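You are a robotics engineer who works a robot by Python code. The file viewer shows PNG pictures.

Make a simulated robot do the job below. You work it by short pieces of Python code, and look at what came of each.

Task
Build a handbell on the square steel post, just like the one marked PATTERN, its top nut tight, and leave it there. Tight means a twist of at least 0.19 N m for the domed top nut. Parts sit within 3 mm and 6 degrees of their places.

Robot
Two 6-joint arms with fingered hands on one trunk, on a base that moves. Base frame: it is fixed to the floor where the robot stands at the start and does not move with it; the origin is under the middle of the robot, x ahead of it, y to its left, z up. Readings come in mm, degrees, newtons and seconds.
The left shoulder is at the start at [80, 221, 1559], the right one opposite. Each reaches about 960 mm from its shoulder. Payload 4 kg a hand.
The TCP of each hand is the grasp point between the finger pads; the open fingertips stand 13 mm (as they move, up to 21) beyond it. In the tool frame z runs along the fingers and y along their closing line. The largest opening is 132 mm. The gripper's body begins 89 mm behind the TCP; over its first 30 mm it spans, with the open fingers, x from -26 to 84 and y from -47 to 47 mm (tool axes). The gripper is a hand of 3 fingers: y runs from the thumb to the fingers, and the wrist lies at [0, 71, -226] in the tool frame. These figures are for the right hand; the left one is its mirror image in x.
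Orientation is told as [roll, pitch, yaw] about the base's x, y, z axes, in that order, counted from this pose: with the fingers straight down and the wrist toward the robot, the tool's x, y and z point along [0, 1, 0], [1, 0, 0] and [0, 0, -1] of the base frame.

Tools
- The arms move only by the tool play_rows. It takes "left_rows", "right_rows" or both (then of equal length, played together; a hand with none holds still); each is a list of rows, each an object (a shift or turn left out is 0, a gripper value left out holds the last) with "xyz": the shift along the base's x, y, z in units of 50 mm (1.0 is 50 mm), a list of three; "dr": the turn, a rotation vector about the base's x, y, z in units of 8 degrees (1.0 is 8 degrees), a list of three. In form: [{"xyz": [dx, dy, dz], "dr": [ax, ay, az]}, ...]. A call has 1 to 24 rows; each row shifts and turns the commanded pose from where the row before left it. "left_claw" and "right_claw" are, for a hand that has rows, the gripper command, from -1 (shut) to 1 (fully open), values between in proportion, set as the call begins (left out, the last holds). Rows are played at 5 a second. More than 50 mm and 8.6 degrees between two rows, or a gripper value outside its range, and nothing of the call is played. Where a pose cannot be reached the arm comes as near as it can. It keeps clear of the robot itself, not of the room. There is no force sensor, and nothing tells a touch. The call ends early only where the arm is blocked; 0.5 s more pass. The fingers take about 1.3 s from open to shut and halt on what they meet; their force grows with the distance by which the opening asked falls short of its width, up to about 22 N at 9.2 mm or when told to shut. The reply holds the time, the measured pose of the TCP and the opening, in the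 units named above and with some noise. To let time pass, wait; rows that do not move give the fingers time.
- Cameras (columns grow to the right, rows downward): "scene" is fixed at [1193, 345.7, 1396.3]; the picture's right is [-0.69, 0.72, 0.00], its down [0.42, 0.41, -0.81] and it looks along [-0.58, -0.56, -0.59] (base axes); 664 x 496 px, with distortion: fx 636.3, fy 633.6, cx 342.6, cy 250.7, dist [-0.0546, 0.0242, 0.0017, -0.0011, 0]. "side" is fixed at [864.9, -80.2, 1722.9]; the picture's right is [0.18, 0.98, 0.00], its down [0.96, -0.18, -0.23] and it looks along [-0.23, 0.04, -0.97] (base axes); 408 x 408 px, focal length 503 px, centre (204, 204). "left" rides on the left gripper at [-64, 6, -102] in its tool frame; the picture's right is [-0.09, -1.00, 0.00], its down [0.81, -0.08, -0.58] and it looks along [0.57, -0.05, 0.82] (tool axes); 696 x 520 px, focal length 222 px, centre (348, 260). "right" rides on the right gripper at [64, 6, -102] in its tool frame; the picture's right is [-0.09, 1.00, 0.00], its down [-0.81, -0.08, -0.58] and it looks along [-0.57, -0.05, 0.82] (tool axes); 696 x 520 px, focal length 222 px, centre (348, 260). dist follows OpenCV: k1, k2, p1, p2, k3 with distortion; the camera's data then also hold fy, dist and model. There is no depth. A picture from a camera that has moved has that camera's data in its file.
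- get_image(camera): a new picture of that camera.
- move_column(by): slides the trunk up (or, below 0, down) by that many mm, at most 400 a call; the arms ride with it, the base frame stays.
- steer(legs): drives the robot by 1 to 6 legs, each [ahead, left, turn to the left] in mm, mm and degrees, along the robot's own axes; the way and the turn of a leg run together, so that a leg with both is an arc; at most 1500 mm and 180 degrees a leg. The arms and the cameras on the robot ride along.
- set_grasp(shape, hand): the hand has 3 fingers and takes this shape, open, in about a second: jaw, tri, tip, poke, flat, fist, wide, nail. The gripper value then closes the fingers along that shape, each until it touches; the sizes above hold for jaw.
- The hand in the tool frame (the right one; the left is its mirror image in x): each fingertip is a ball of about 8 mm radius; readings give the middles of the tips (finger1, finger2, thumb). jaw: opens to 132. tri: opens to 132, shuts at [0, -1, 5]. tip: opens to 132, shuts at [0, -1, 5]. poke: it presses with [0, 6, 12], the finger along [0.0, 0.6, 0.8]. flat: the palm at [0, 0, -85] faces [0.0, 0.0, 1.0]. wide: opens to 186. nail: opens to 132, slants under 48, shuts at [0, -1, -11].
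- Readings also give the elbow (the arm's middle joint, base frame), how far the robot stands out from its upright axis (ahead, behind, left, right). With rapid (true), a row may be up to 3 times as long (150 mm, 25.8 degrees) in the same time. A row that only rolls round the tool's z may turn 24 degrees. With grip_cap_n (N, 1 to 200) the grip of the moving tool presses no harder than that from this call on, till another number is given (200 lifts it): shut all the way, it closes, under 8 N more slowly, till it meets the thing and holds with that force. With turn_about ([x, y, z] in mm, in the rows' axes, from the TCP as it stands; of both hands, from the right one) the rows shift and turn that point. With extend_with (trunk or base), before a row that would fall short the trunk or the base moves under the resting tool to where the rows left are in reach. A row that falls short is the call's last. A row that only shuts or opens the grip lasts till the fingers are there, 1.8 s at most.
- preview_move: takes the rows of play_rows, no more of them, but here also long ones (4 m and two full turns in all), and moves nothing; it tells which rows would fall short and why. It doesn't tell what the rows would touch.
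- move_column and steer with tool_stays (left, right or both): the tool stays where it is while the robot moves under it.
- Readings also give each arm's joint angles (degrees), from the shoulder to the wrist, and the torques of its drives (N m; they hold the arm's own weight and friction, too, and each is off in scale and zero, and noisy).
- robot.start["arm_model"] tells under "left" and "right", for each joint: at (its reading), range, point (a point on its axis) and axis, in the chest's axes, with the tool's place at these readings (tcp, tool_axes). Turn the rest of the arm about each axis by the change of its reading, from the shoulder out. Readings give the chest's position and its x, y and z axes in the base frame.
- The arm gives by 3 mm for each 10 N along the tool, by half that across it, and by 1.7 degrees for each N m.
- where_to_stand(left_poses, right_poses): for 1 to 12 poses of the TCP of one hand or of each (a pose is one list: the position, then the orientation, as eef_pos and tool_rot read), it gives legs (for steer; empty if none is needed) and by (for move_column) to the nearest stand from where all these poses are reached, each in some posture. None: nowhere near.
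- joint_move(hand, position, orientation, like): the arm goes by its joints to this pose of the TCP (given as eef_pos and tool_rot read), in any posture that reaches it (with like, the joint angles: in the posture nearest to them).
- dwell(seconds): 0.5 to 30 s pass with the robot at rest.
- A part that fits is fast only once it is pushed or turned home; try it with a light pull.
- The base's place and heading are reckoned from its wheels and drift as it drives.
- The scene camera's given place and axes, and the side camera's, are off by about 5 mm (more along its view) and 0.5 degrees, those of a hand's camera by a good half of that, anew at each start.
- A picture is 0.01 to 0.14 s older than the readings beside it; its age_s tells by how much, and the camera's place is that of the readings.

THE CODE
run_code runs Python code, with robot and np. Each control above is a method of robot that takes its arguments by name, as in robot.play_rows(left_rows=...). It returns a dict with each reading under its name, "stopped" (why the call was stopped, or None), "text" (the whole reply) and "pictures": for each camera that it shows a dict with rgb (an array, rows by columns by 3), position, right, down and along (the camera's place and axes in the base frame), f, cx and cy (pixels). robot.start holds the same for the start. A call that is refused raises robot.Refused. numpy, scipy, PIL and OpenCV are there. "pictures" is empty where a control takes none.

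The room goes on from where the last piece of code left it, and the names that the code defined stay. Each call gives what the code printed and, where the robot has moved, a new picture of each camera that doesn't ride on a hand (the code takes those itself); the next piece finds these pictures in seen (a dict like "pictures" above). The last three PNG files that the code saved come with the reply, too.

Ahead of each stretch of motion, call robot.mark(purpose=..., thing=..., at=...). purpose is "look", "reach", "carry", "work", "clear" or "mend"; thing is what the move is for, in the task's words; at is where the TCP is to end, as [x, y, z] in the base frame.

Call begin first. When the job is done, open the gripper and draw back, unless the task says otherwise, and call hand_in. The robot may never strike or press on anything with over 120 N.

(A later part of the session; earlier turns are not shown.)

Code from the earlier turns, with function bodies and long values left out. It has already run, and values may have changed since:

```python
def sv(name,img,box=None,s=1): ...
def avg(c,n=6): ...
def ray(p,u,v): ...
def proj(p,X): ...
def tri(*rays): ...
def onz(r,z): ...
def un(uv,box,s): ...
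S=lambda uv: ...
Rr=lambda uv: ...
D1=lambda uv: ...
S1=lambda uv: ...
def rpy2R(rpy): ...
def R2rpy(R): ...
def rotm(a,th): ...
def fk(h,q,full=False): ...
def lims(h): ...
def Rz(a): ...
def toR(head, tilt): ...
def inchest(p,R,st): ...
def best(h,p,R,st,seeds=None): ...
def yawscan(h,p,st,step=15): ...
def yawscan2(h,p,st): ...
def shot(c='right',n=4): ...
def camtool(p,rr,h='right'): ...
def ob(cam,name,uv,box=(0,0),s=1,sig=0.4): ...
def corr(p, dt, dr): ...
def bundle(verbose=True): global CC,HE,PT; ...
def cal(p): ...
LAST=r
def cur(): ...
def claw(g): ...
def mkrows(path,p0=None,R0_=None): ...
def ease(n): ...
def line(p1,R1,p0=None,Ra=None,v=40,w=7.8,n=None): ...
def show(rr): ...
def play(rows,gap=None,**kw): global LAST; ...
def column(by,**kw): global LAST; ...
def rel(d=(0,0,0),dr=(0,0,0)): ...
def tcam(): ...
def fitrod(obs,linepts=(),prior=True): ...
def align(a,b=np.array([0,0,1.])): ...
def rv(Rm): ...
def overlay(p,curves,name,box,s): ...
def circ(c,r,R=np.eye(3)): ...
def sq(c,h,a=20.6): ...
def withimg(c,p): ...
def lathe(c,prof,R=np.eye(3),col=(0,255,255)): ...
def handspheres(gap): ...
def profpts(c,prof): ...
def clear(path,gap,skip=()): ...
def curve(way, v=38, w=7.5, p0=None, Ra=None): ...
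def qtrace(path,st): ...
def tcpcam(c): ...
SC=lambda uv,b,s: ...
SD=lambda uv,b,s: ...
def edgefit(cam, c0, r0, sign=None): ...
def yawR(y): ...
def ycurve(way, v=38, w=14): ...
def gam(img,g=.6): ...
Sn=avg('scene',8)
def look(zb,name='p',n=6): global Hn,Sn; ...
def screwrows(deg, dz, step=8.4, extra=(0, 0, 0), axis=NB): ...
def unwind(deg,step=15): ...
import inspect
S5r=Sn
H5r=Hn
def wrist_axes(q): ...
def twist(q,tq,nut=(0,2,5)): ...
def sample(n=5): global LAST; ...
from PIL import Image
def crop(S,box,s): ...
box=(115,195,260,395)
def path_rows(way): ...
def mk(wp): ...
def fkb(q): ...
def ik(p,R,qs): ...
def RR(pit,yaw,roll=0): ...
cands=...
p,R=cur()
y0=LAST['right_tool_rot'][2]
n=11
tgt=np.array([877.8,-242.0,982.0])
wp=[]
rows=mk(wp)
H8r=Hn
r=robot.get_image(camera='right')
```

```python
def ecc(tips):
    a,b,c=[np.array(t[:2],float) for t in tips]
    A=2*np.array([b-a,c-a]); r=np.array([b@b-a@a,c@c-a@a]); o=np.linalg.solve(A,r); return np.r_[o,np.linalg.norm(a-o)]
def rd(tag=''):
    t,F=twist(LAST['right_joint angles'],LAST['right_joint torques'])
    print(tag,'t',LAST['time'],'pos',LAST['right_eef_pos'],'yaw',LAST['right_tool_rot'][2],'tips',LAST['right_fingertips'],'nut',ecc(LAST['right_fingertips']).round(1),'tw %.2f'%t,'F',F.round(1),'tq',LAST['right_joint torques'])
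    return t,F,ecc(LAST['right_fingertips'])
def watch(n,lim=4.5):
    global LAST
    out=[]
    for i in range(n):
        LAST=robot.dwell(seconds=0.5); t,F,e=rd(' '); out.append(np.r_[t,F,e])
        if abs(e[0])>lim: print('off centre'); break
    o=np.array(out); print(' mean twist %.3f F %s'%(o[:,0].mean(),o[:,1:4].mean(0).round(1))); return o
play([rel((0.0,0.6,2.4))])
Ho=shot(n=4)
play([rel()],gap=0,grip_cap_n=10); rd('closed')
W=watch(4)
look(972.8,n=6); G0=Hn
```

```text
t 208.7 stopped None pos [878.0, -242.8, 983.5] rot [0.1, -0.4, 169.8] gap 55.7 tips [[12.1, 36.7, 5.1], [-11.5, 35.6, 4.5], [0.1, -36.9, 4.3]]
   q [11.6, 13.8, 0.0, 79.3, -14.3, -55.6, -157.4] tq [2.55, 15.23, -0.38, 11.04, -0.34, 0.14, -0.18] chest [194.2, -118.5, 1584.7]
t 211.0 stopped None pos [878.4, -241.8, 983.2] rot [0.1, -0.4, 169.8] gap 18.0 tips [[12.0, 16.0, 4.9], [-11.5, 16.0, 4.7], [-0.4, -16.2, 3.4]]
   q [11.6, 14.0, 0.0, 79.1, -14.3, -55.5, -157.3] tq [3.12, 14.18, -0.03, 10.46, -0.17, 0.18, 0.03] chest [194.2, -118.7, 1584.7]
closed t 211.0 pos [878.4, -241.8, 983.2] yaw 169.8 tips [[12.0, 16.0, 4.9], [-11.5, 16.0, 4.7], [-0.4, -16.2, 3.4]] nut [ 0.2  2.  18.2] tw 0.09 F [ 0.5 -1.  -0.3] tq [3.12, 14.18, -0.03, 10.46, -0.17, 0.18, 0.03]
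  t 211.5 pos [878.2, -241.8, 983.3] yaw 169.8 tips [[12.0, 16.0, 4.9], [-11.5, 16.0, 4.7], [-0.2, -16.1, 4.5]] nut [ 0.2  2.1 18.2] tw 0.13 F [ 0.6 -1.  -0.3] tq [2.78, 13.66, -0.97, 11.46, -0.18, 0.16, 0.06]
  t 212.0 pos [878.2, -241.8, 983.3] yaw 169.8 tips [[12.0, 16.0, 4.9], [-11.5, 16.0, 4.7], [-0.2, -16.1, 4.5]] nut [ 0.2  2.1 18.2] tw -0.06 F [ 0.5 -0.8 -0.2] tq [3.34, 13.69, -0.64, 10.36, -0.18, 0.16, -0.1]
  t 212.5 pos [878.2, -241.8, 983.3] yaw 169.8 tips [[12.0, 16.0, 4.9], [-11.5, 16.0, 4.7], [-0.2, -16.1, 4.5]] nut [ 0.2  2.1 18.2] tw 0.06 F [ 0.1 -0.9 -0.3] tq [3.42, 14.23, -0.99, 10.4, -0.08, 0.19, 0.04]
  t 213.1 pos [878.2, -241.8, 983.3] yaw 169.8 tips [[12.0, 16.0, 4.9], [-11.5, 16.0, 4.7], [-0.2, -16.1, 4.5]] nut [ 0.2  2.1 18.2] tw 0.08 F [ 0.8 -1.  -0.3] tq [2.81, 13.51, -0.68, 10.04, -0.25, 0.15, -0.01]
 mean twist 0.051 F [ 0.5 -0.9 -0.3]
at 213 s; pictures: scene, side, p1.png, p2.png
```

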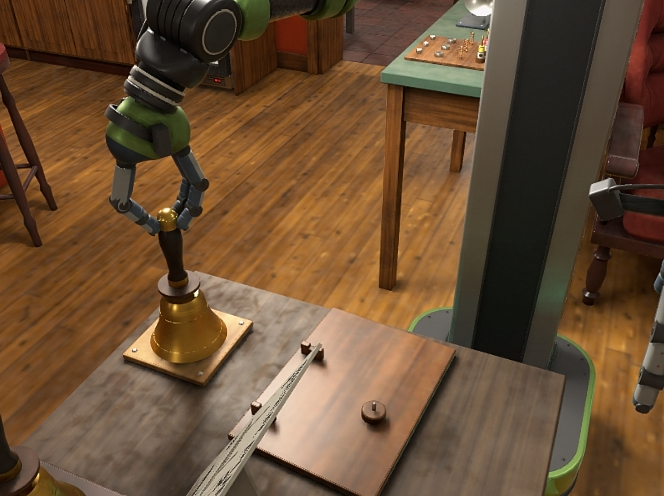

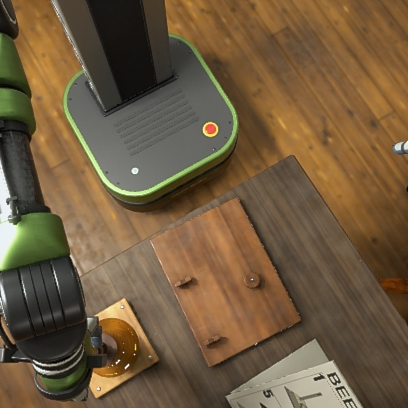

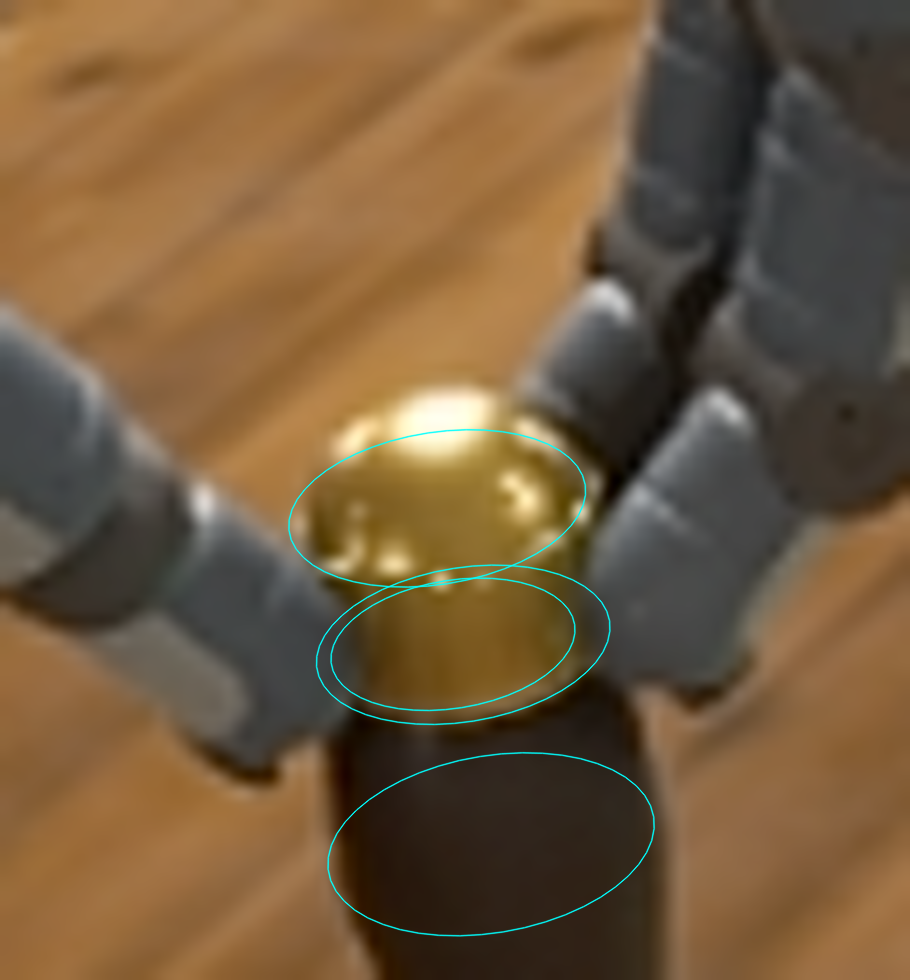

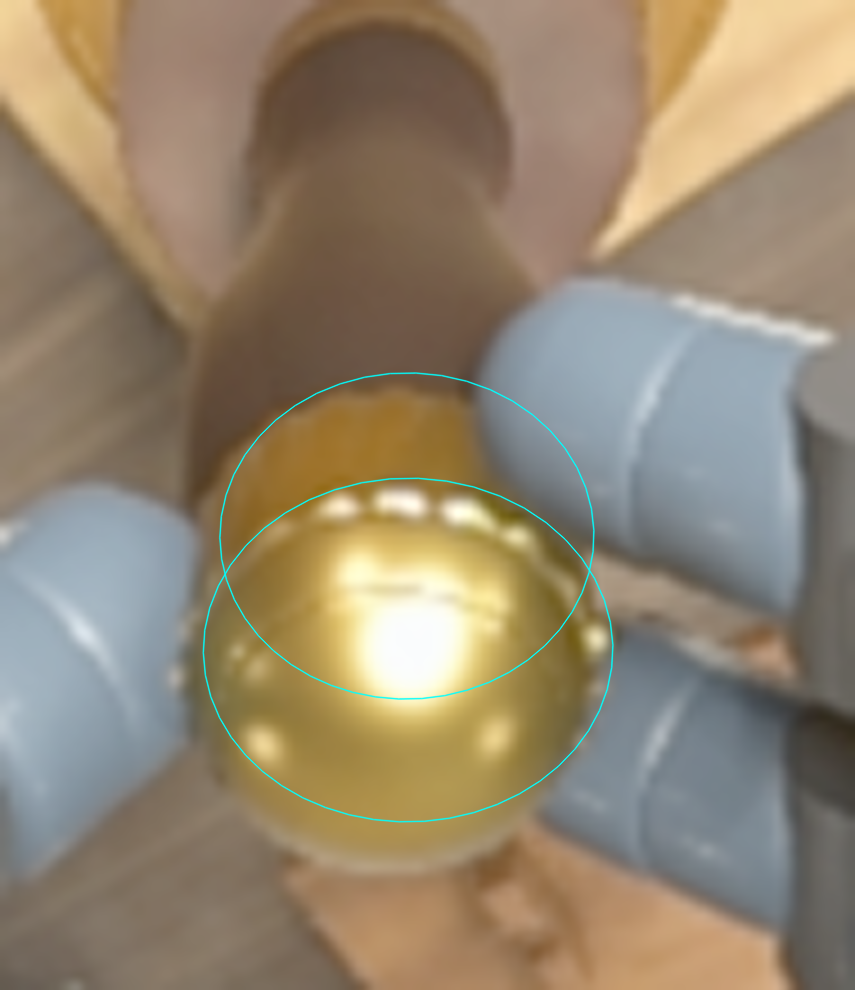

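```python
AX=np.array([0.2,2.0,10.])
play(screwrows(-8,0.0,step=4,axis=AX)); rd('turned')
W=watch(3)
look(972.8,n=6); G1=Hn
def band(Hs,name='band.png',box=(320,215,380,250),s=14):
    ims=[Image.fromarray(np.clip(gam(h['rgb']),0,255).astype(np.uint8)).crop(box).resize(((box[2]-box[0])*s,(box[3]-box[1])*s),Image.BICUBIC) for h in Hs]
    W=Image.new('RGB',(ims[0].width,ims[0].height*len(ims)))
    for i,m in enumerate(ims): W.paste(m,(0,i*m.height))
    W.save(name)
band([G0,G1])
```

```text
t 214.0 stopped None pos [877.9, -242.3, 983.3] rot [0.2, -0.2, 161.9] gap 16.9 tips [[12.0, 16.0, 4.9], [-11.5, 16.0, 4.7], [-0.2, -16.1, 4.5]]
   q [10.5, 14.5, 0.0, 78.4, -20.6, -57.9, -146.9] tq [2.75, 14.81, -0.99, 9.87, -0.43, 0.1, -0.13] chest [194.2, -118.6, 1584.7]
turned t 214.0 pos [877.9, -242.3, 983.3] yaw 161.9 tips [[12.0, 16.0, 4.9], [-11.5, 16.0, 4.7], [-0.2, -16.1, 4.5]] nut [ 0.2  2.1 18.2] tw 0.00 F [ 1.4 -1.3 -0.4] tq [2.75, 14.81, -0.99, 9.87, -0.43, 0.1, -0.13]
  t 214.5 pos [877.9, -242.2, 983.3] yaw 161.9 tips [[12.0, 16.0, 4.9], [-11.5, 16.0, 4.7], [-0.2, -16.1, 4.5]] nut [ 0.2  2.1 18.2] tw 0.05 F [ 0.5 -1.9 -0.6] tq [2.65, 13.83, -0.81, 10.72, -0.31, 0.33, 0.0]
  t 215.0 pos [877.9, -242.3, 983.3] yaw 161.9 tips [[12.0, 16.0, 4.9], [-11.5, 16.0, 4.7], [-0.2, -16.1, 4.5]] nut [ 0.2  2.1 18.2] tw 0.11 F [ 0.8 -1.6 -0.5] tq [2.07, 15.83, -0.88, 11.01, -0.33, 0.22, 0.02]
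  t 215.5 pos [877.9, -242.3, 983.3] yaw 161.9 tips [[12.0, 16.0, 4.9], [-11.5, 16.0, 4.7], [-0.2, -16.1, 4.5]] nut [ 0.2  2.1 18.2] tw 0.05 F [ 0.5 -1.1 -0.3] tq [2.32, 14.02, -1.05, 11.2, -0.21, 0.16, 0.0]
 mean twist 0.070 F [ 0.6 -1.5 -0.5]
at 216 s; pictures: scene, side, p1.png, p2.png, band.png
```

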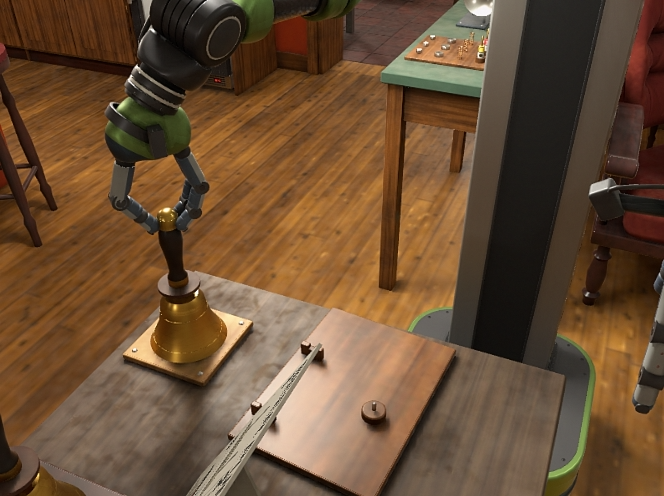

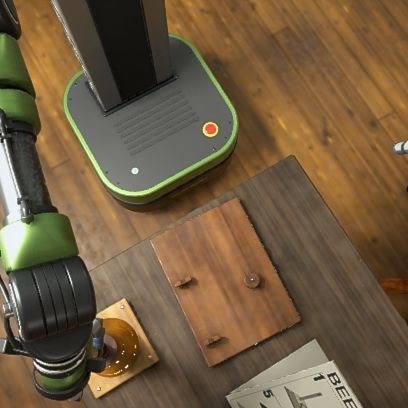

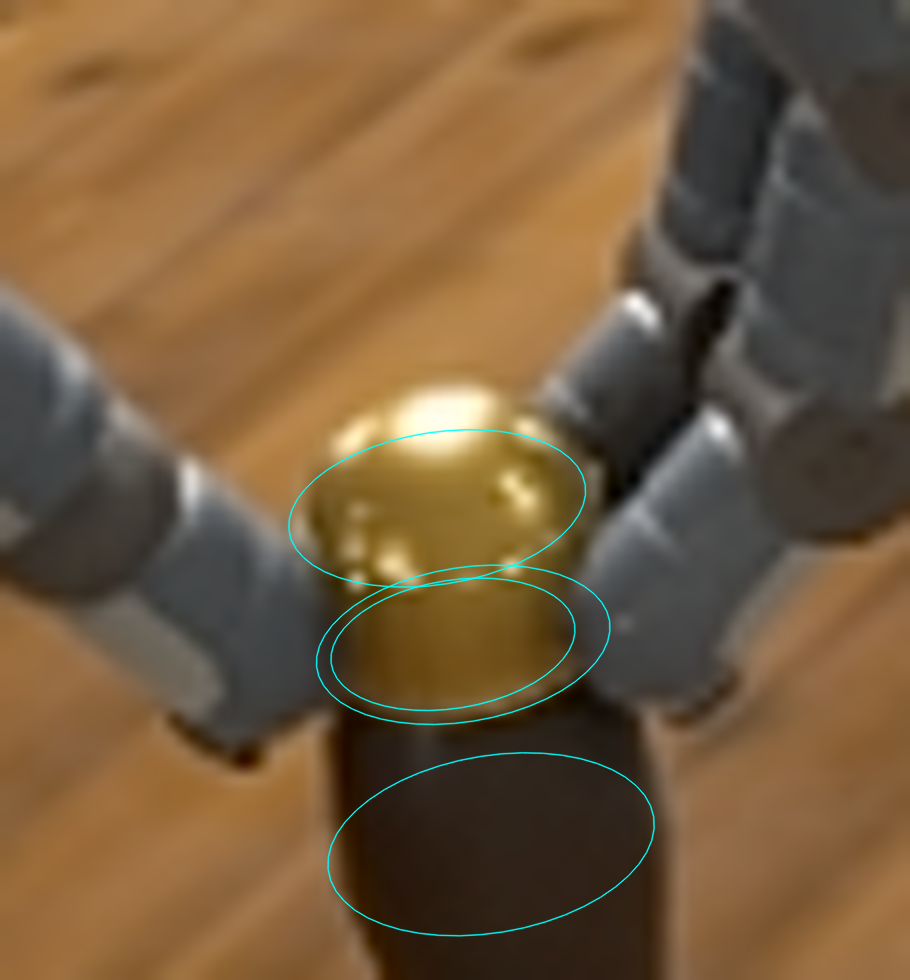

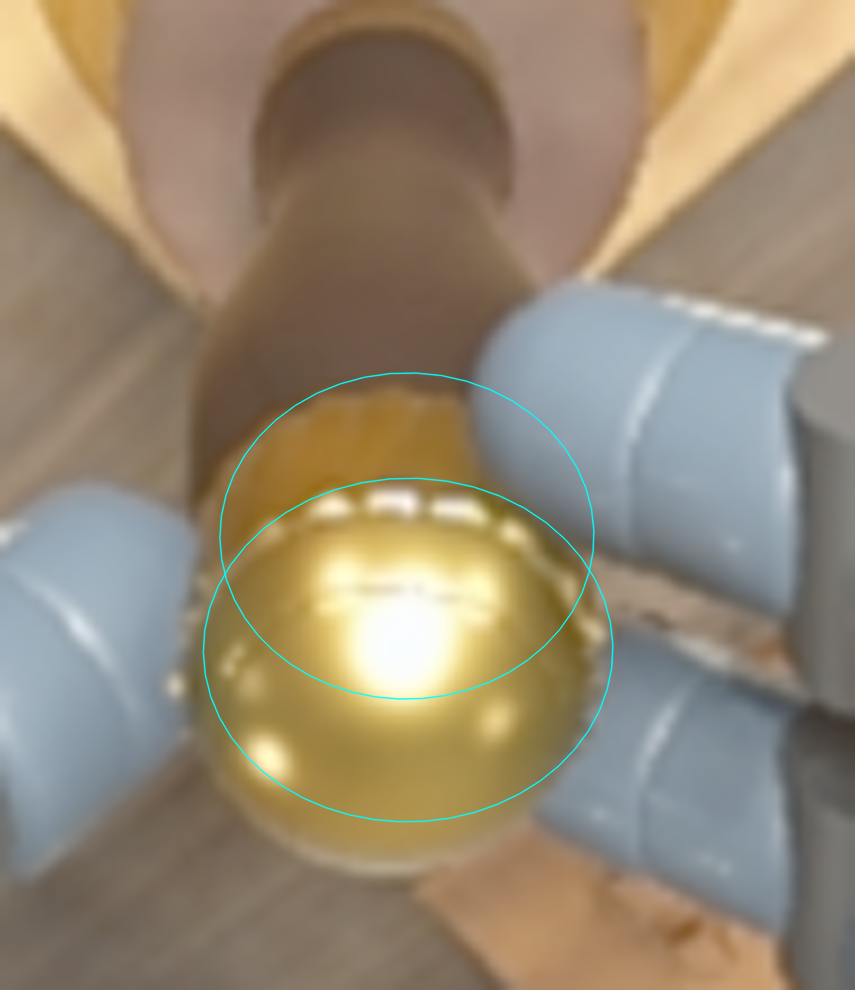

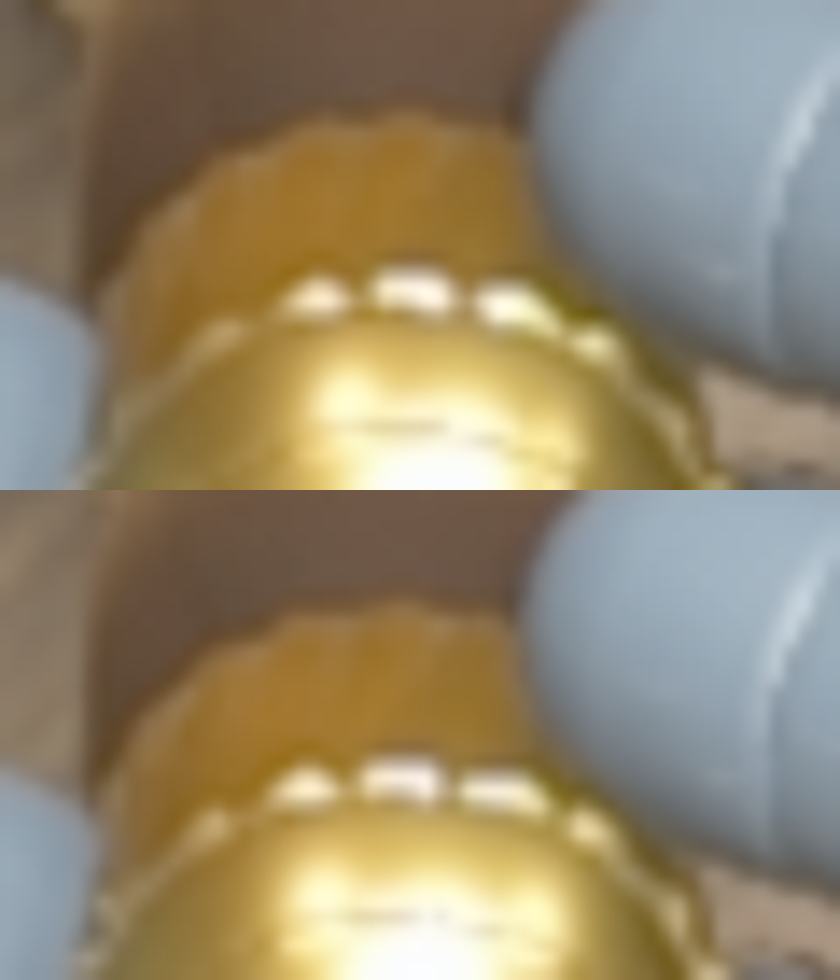

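```python
Gs=[G1]
for k in range(3):
    play(screwrows(-27,0.08,step=7,axis=AX)); t,F,e=rd('turned')
    W=watch(2,lim=3); Gs.append(shot(n=4))
    tm=(t+W[:,0].sum())/(1+len(W))
    if tm>0.17 or abs(W[-1,4])>2.5: break
band(Gs,s=9)
look(972.6,n=6)
```

```text
t 216.9 stopped None pos [876.9, -242.6, 984.9] rot [0.2, 0.0, 134.8] gap 14.3 tips [[11.9, 15.4, 5.1], [-12.1, 12.1, 4.1], [-0.2, -12.8, 3.4]]
   q [7.6, 18.1, 0.0, 73.4, -35.1, -71.1, -116.9] tq [2.75, 13.89, -0.76, 8.86, 0.01, 0.09, 0.1] chest [193.7, -118.2, 1584.8]
turned t 216.9 pos [876.9, -242.6, 984.9] yaw 134.8 tips [[11.9, 15.4, 5.1], [-12.1, 12.1, 4.1], [-0.2, -12.8, 3.4]] nut [ 1.3  3.2 16.1] tw 0.07 F [-0.4 -0.2 -0.1] tq [2.75, 13.89, -0.76, 8.86, 0.01, 0.09, 0.1]
  t 217.5 pos [879.7, -242.5, 987.1] yaw 134.9 tips [[11.4, 18.8, 4.2], [-12.3, 5.5, 1.7], [-0.3, -12.9, 1.8]] nut [ 4.5  3.3 16.9] tw 0.10 F [2.8 2.1 0.6] tq [3.96, 8.4, -0.28, 5.02, 0.12, -0.82, -0.18]
off centre
 mean twist 0.095 F [2.8 2.1 0.6]
at 220 s; pictures: scene, side, band.png, p1.png, p2.png
```

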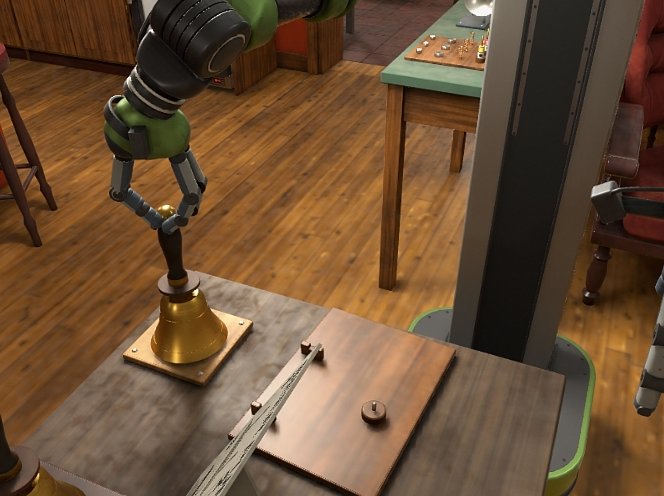

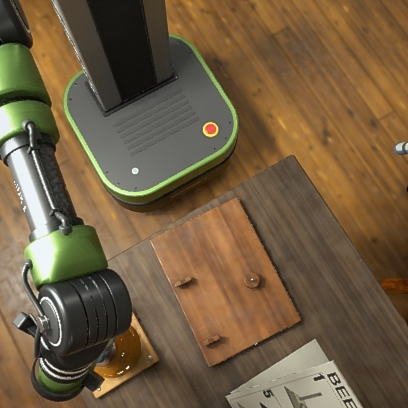

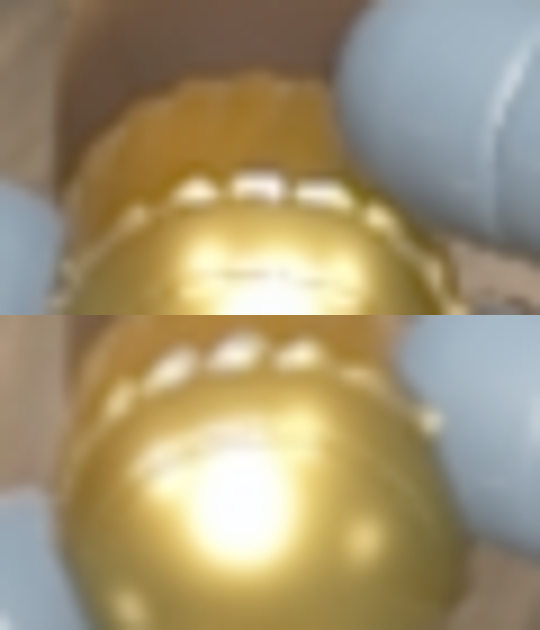

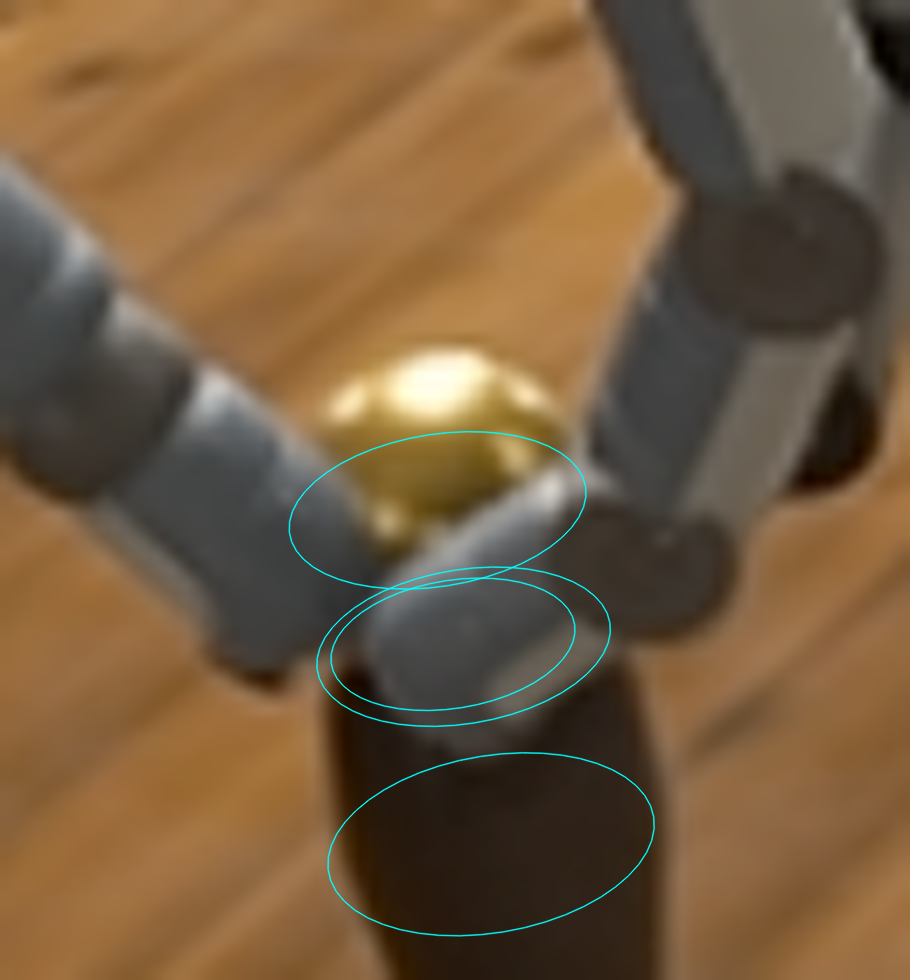

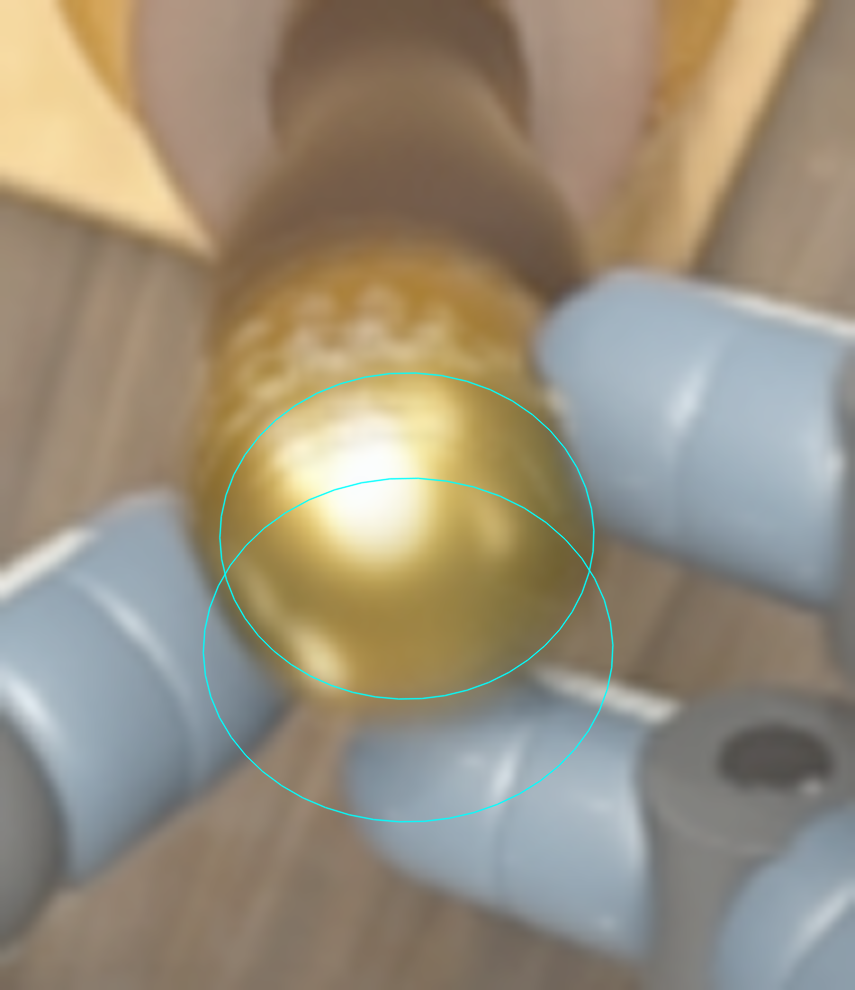

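```python
fr=[]
for i in range(3):
    r=robot.get_image(camera='right'); fr.append(r['pictures']['right'])
LAST=robot.dwell(seconds=0.5); rd('now')
r=robot.get_image(camera='right'); fr.append(r['pictures']['right'])
sc=robot.get_image(camera='scene')['pictures']['scene']
ims=[Image.fromarray(np.clip(gam(h['rgb']),0,255).astype(np.uint8)).crop((295,185,405,285)).resize((660,600),Image.BICUBIC) for h in fr]
Wm=Image.new('RGB',(1320,1200))
for i,m in enumerate(ims): Wm.paste(m,((i%2)*660,(i//2)*600))
Wm.save('seq.png')
crop(sc,(100,130,230,260),7).save('sc.png')
if LAST['right_fingertips'][2][1]<-5:
    play([rel()],gap=56); rd('open')
```

```text
now t 222.8 pos [880.6, -235.6, 988.0] yaw 135.0 tips [[12.7, 9.9, 5.2], [-11.7, 1.8, 2.3], [-0.1, 0.0, -0.5]] nut [-3.3 17.4 17.7] tw -0.09 F [ 17.9 -11.3  -3.4] tq [11.34, 6.2, -0.66, 2.89, -4.64, -2.23, -1.79]
at 223 s; pictures: scene, side, seq.png, sc.png
```

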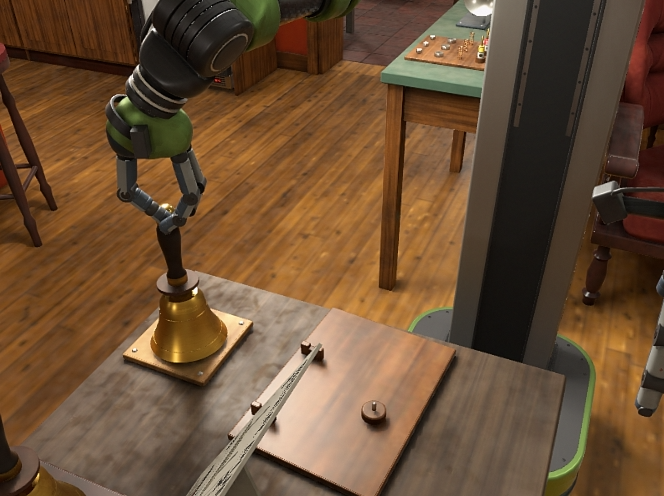

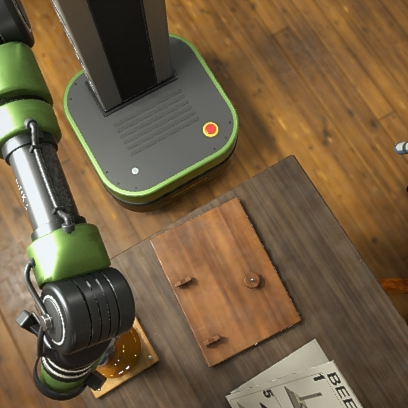

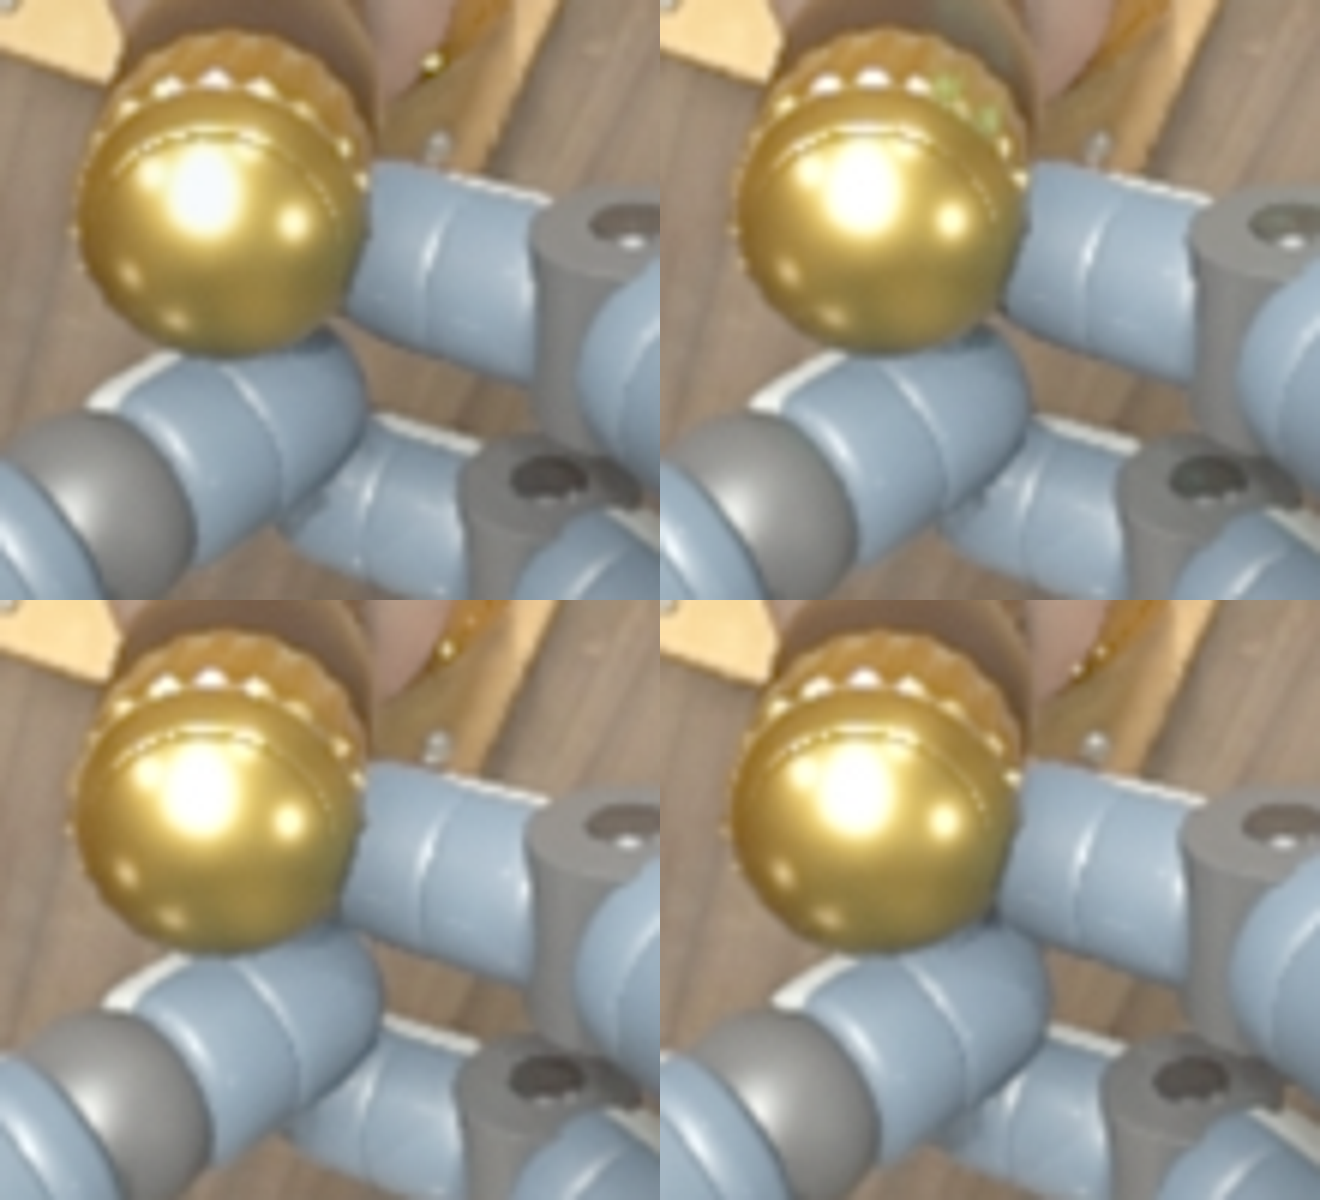

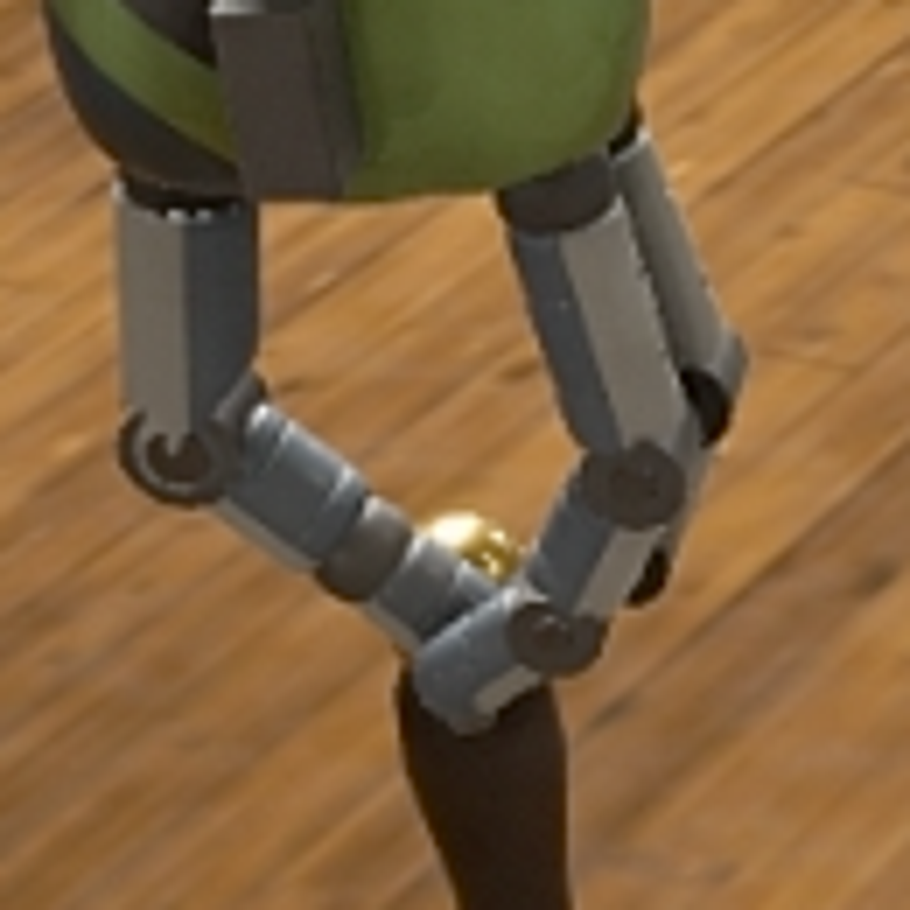

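```python
robot.mark(purpose='mend',thing='domed top nut',at=[885,-234,983])
play([rel((5,5,0)),rel((3.5,3.5,0))],gap=56); rd('open')
look(972.6,n=10); S9r=Sn; H9r=Hn
A=crop(S5r,box,4);B=crop(S9r,box,4)
D=np.clip(np.abs(np.asarray(A).astype(int)-np.asarray(B).astype(int))*4,0,255).astype(np.uint8)
Wm=Image.new('RGB',(A.width*3,A.height)); Wm.paste(A,(0,0));Wm.paste(B,(A.width,0));Wm.paste(Image.fromarray(D),(2*A.width,0));Wm.save('cmp.png')
```

```text
t 224.1 stopped None pos [886.4, -235.4, 983.2] rot [0.2, 0.0, 134.8] gap 54.9 tips [[12.1, 34.9, 5.0], [-11.7, 35.1, 5.4], [0.5, -37.1, 4.5]]
   q [6.9, 19.8, 0.0, 70.6, -35.5, -70.6, -115.6] tq [2.5, 15.79, -0.96, 10.57, -0.78, -0.17, -0.01] chest [195.6, -117.5, 1585.3]
open t 224.1 pos [886.4, -235.4, 983.2] yaw 134.8 tips [[12.1, 34.9, 5.0], [-11.7, 35.1, 5.4], [0.5, -37.1, 4.5]] nut [-0.1 -0.1 37. ] tw 0.20 F [ 2.  -2.7 -0.8] tq [2.5, 15.79, -0.96, 10.57, -0.78, -0.17, -0.01]
at 224 s; pictures: scene, side, p1.png, p2.png, cmp.png
```

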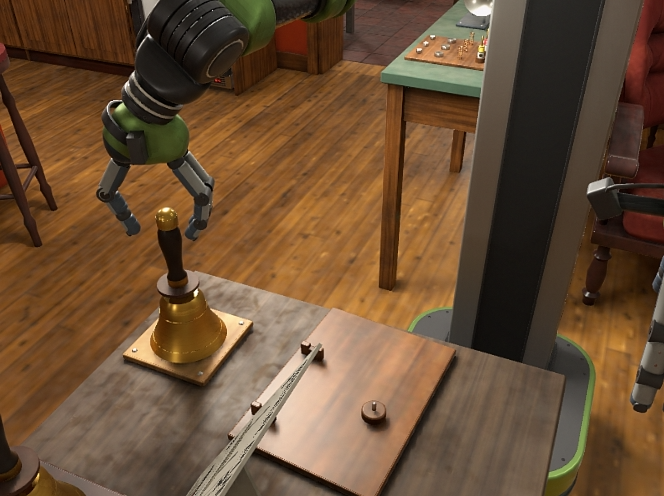

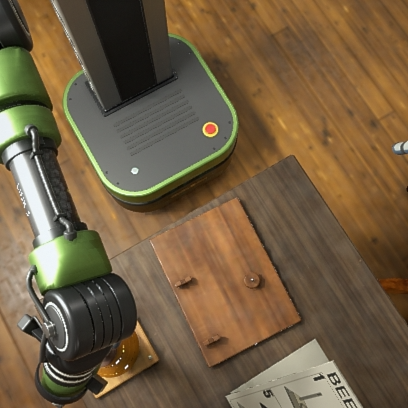

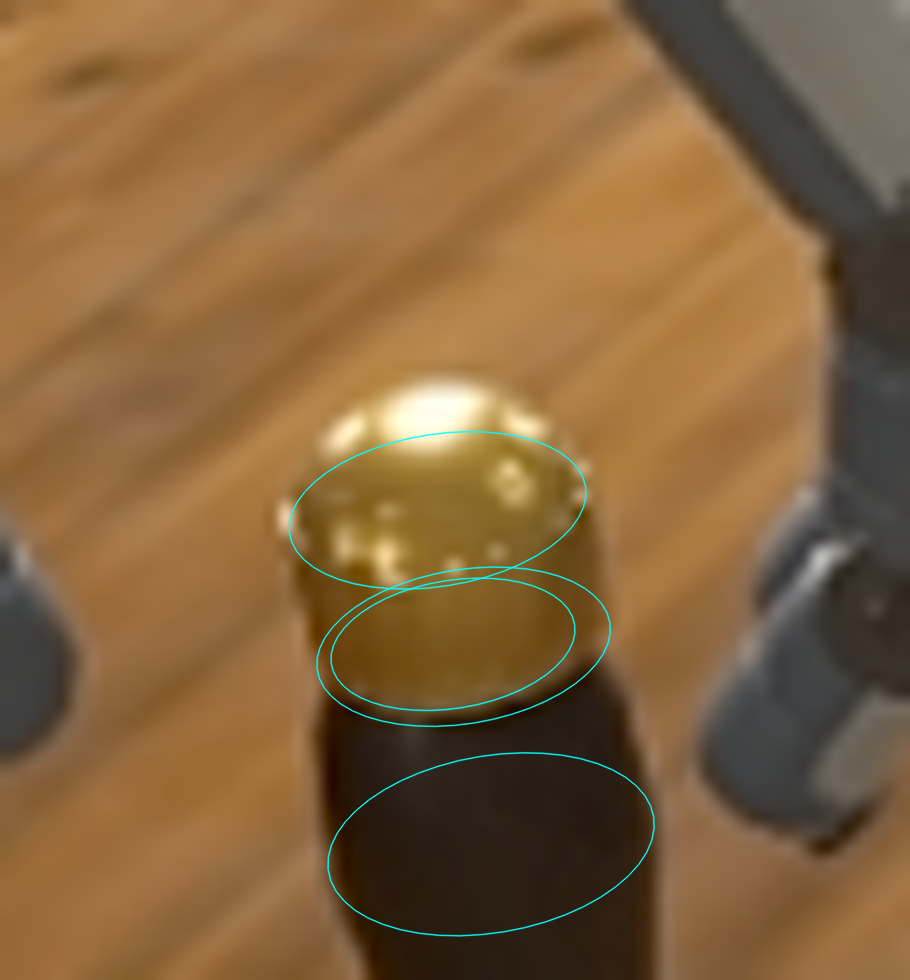

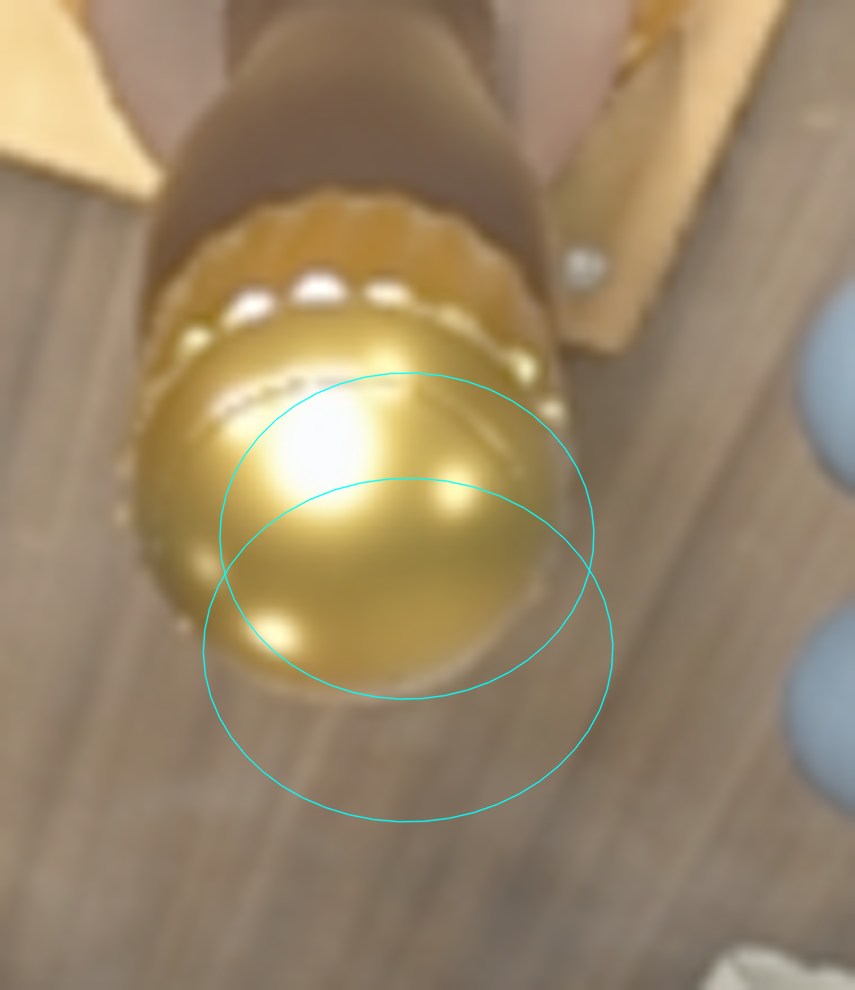

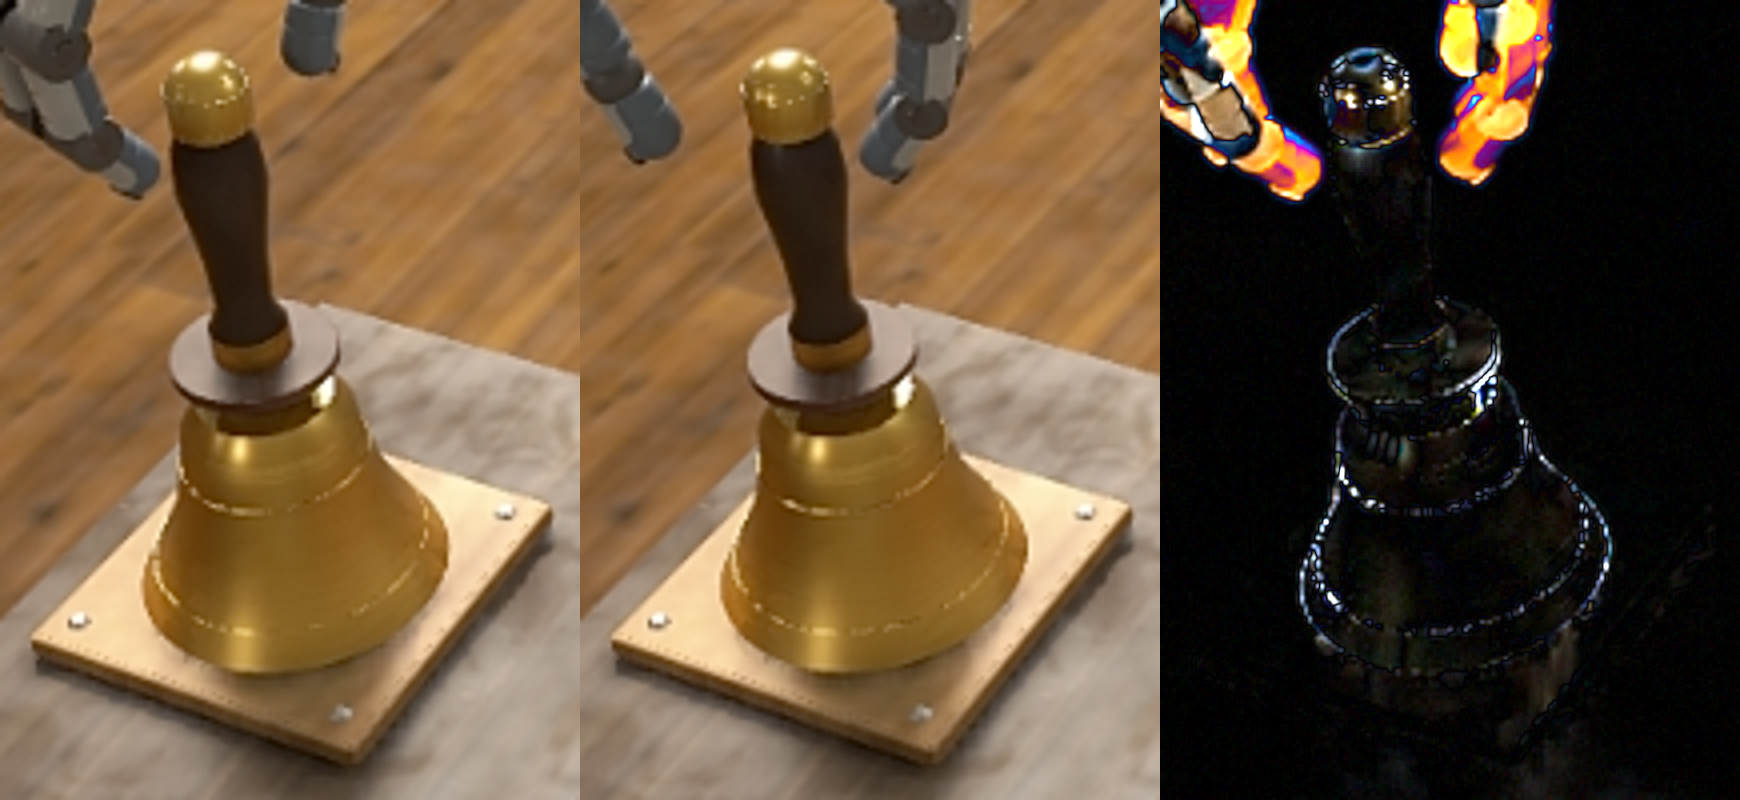

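```python
import time
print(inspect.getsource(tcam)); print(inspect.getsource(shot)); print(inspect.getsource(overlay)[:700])
from scipy.ndimage import map_coordinates, gaussian_filter
def tproj(P):
    c=tcam(); d=np.atleast_2d(P)-np.array(c['position']); z=d@np.array(c['along'])
    return np.c_[c['cx']+c['f']*(d@np.array(c['right']))/z, c['cy']+c['f']*(d@np.array(c['down']))/z]
def unwrapimg(H,cx,cy,zb,r=12.0,a0=-70,a1=70):
    A=np.radians(np.arange(a0,a1+.1,.5)); Hh=np.arange(-5,18,.2)
    aa,hh=np.meshgrid(A,Hh); P=np.c_[cx+r*np.cos(aa.ravel()),cy+r*np.sin(aa.ravel()),zb-hh.ravel()]
    uv=tproj(P); im=np.stack([map_coordinates(H['rgb'][...,k].astype(float),[uv[:,1],uv[:,0]],order=3) for k in range(3)],-1)
    return im.reshape(len(Hh),len(A),3)
sets=[('H5r',H5r,0.7,1.0,13.4),('H8r',H8r,0.1,0.8,8.2),('G0',G0,0.8,2.0,10.5),('G1',G1,0.8,2.0,10.5),('H9r',H9r,14.5,0.8,10.4)]
ims=[unwrapimg(h,a,b,z) for _,h,a,b,z in sets]
Image.fromarray(np.clip(gam(np.clip(np.vstack(ims),0,255)),0,255).astype(np.uint8)).resize((281*3,115*5*2),Image.BICUBIC).save('unw.png')
```

```text
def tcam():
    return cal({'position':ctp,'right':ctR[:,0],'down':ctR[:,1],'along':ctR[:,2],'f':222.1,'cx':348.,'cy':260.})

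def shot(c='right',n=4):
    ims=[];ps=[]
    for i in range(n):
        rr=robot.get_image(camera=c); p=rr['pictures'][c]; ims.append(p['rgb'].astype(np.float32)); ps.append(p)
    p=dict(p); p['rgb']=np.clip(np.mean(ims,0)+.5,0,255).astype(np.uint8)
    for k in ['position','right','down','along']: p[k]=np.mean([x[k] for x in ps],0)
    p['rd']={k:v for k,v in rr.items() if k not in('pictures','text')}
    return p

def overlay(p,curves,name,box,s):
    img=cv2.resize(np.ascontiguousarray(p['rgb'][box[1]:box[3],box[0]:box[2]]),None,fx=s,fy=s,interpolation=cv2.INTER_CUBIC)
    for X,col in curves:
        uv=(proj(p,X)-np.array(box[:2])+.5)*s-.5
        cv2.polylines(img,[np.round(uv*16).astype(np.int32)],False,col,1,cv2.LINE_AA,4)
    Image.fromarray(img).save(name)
at 224 s; pictures: unw.png
```

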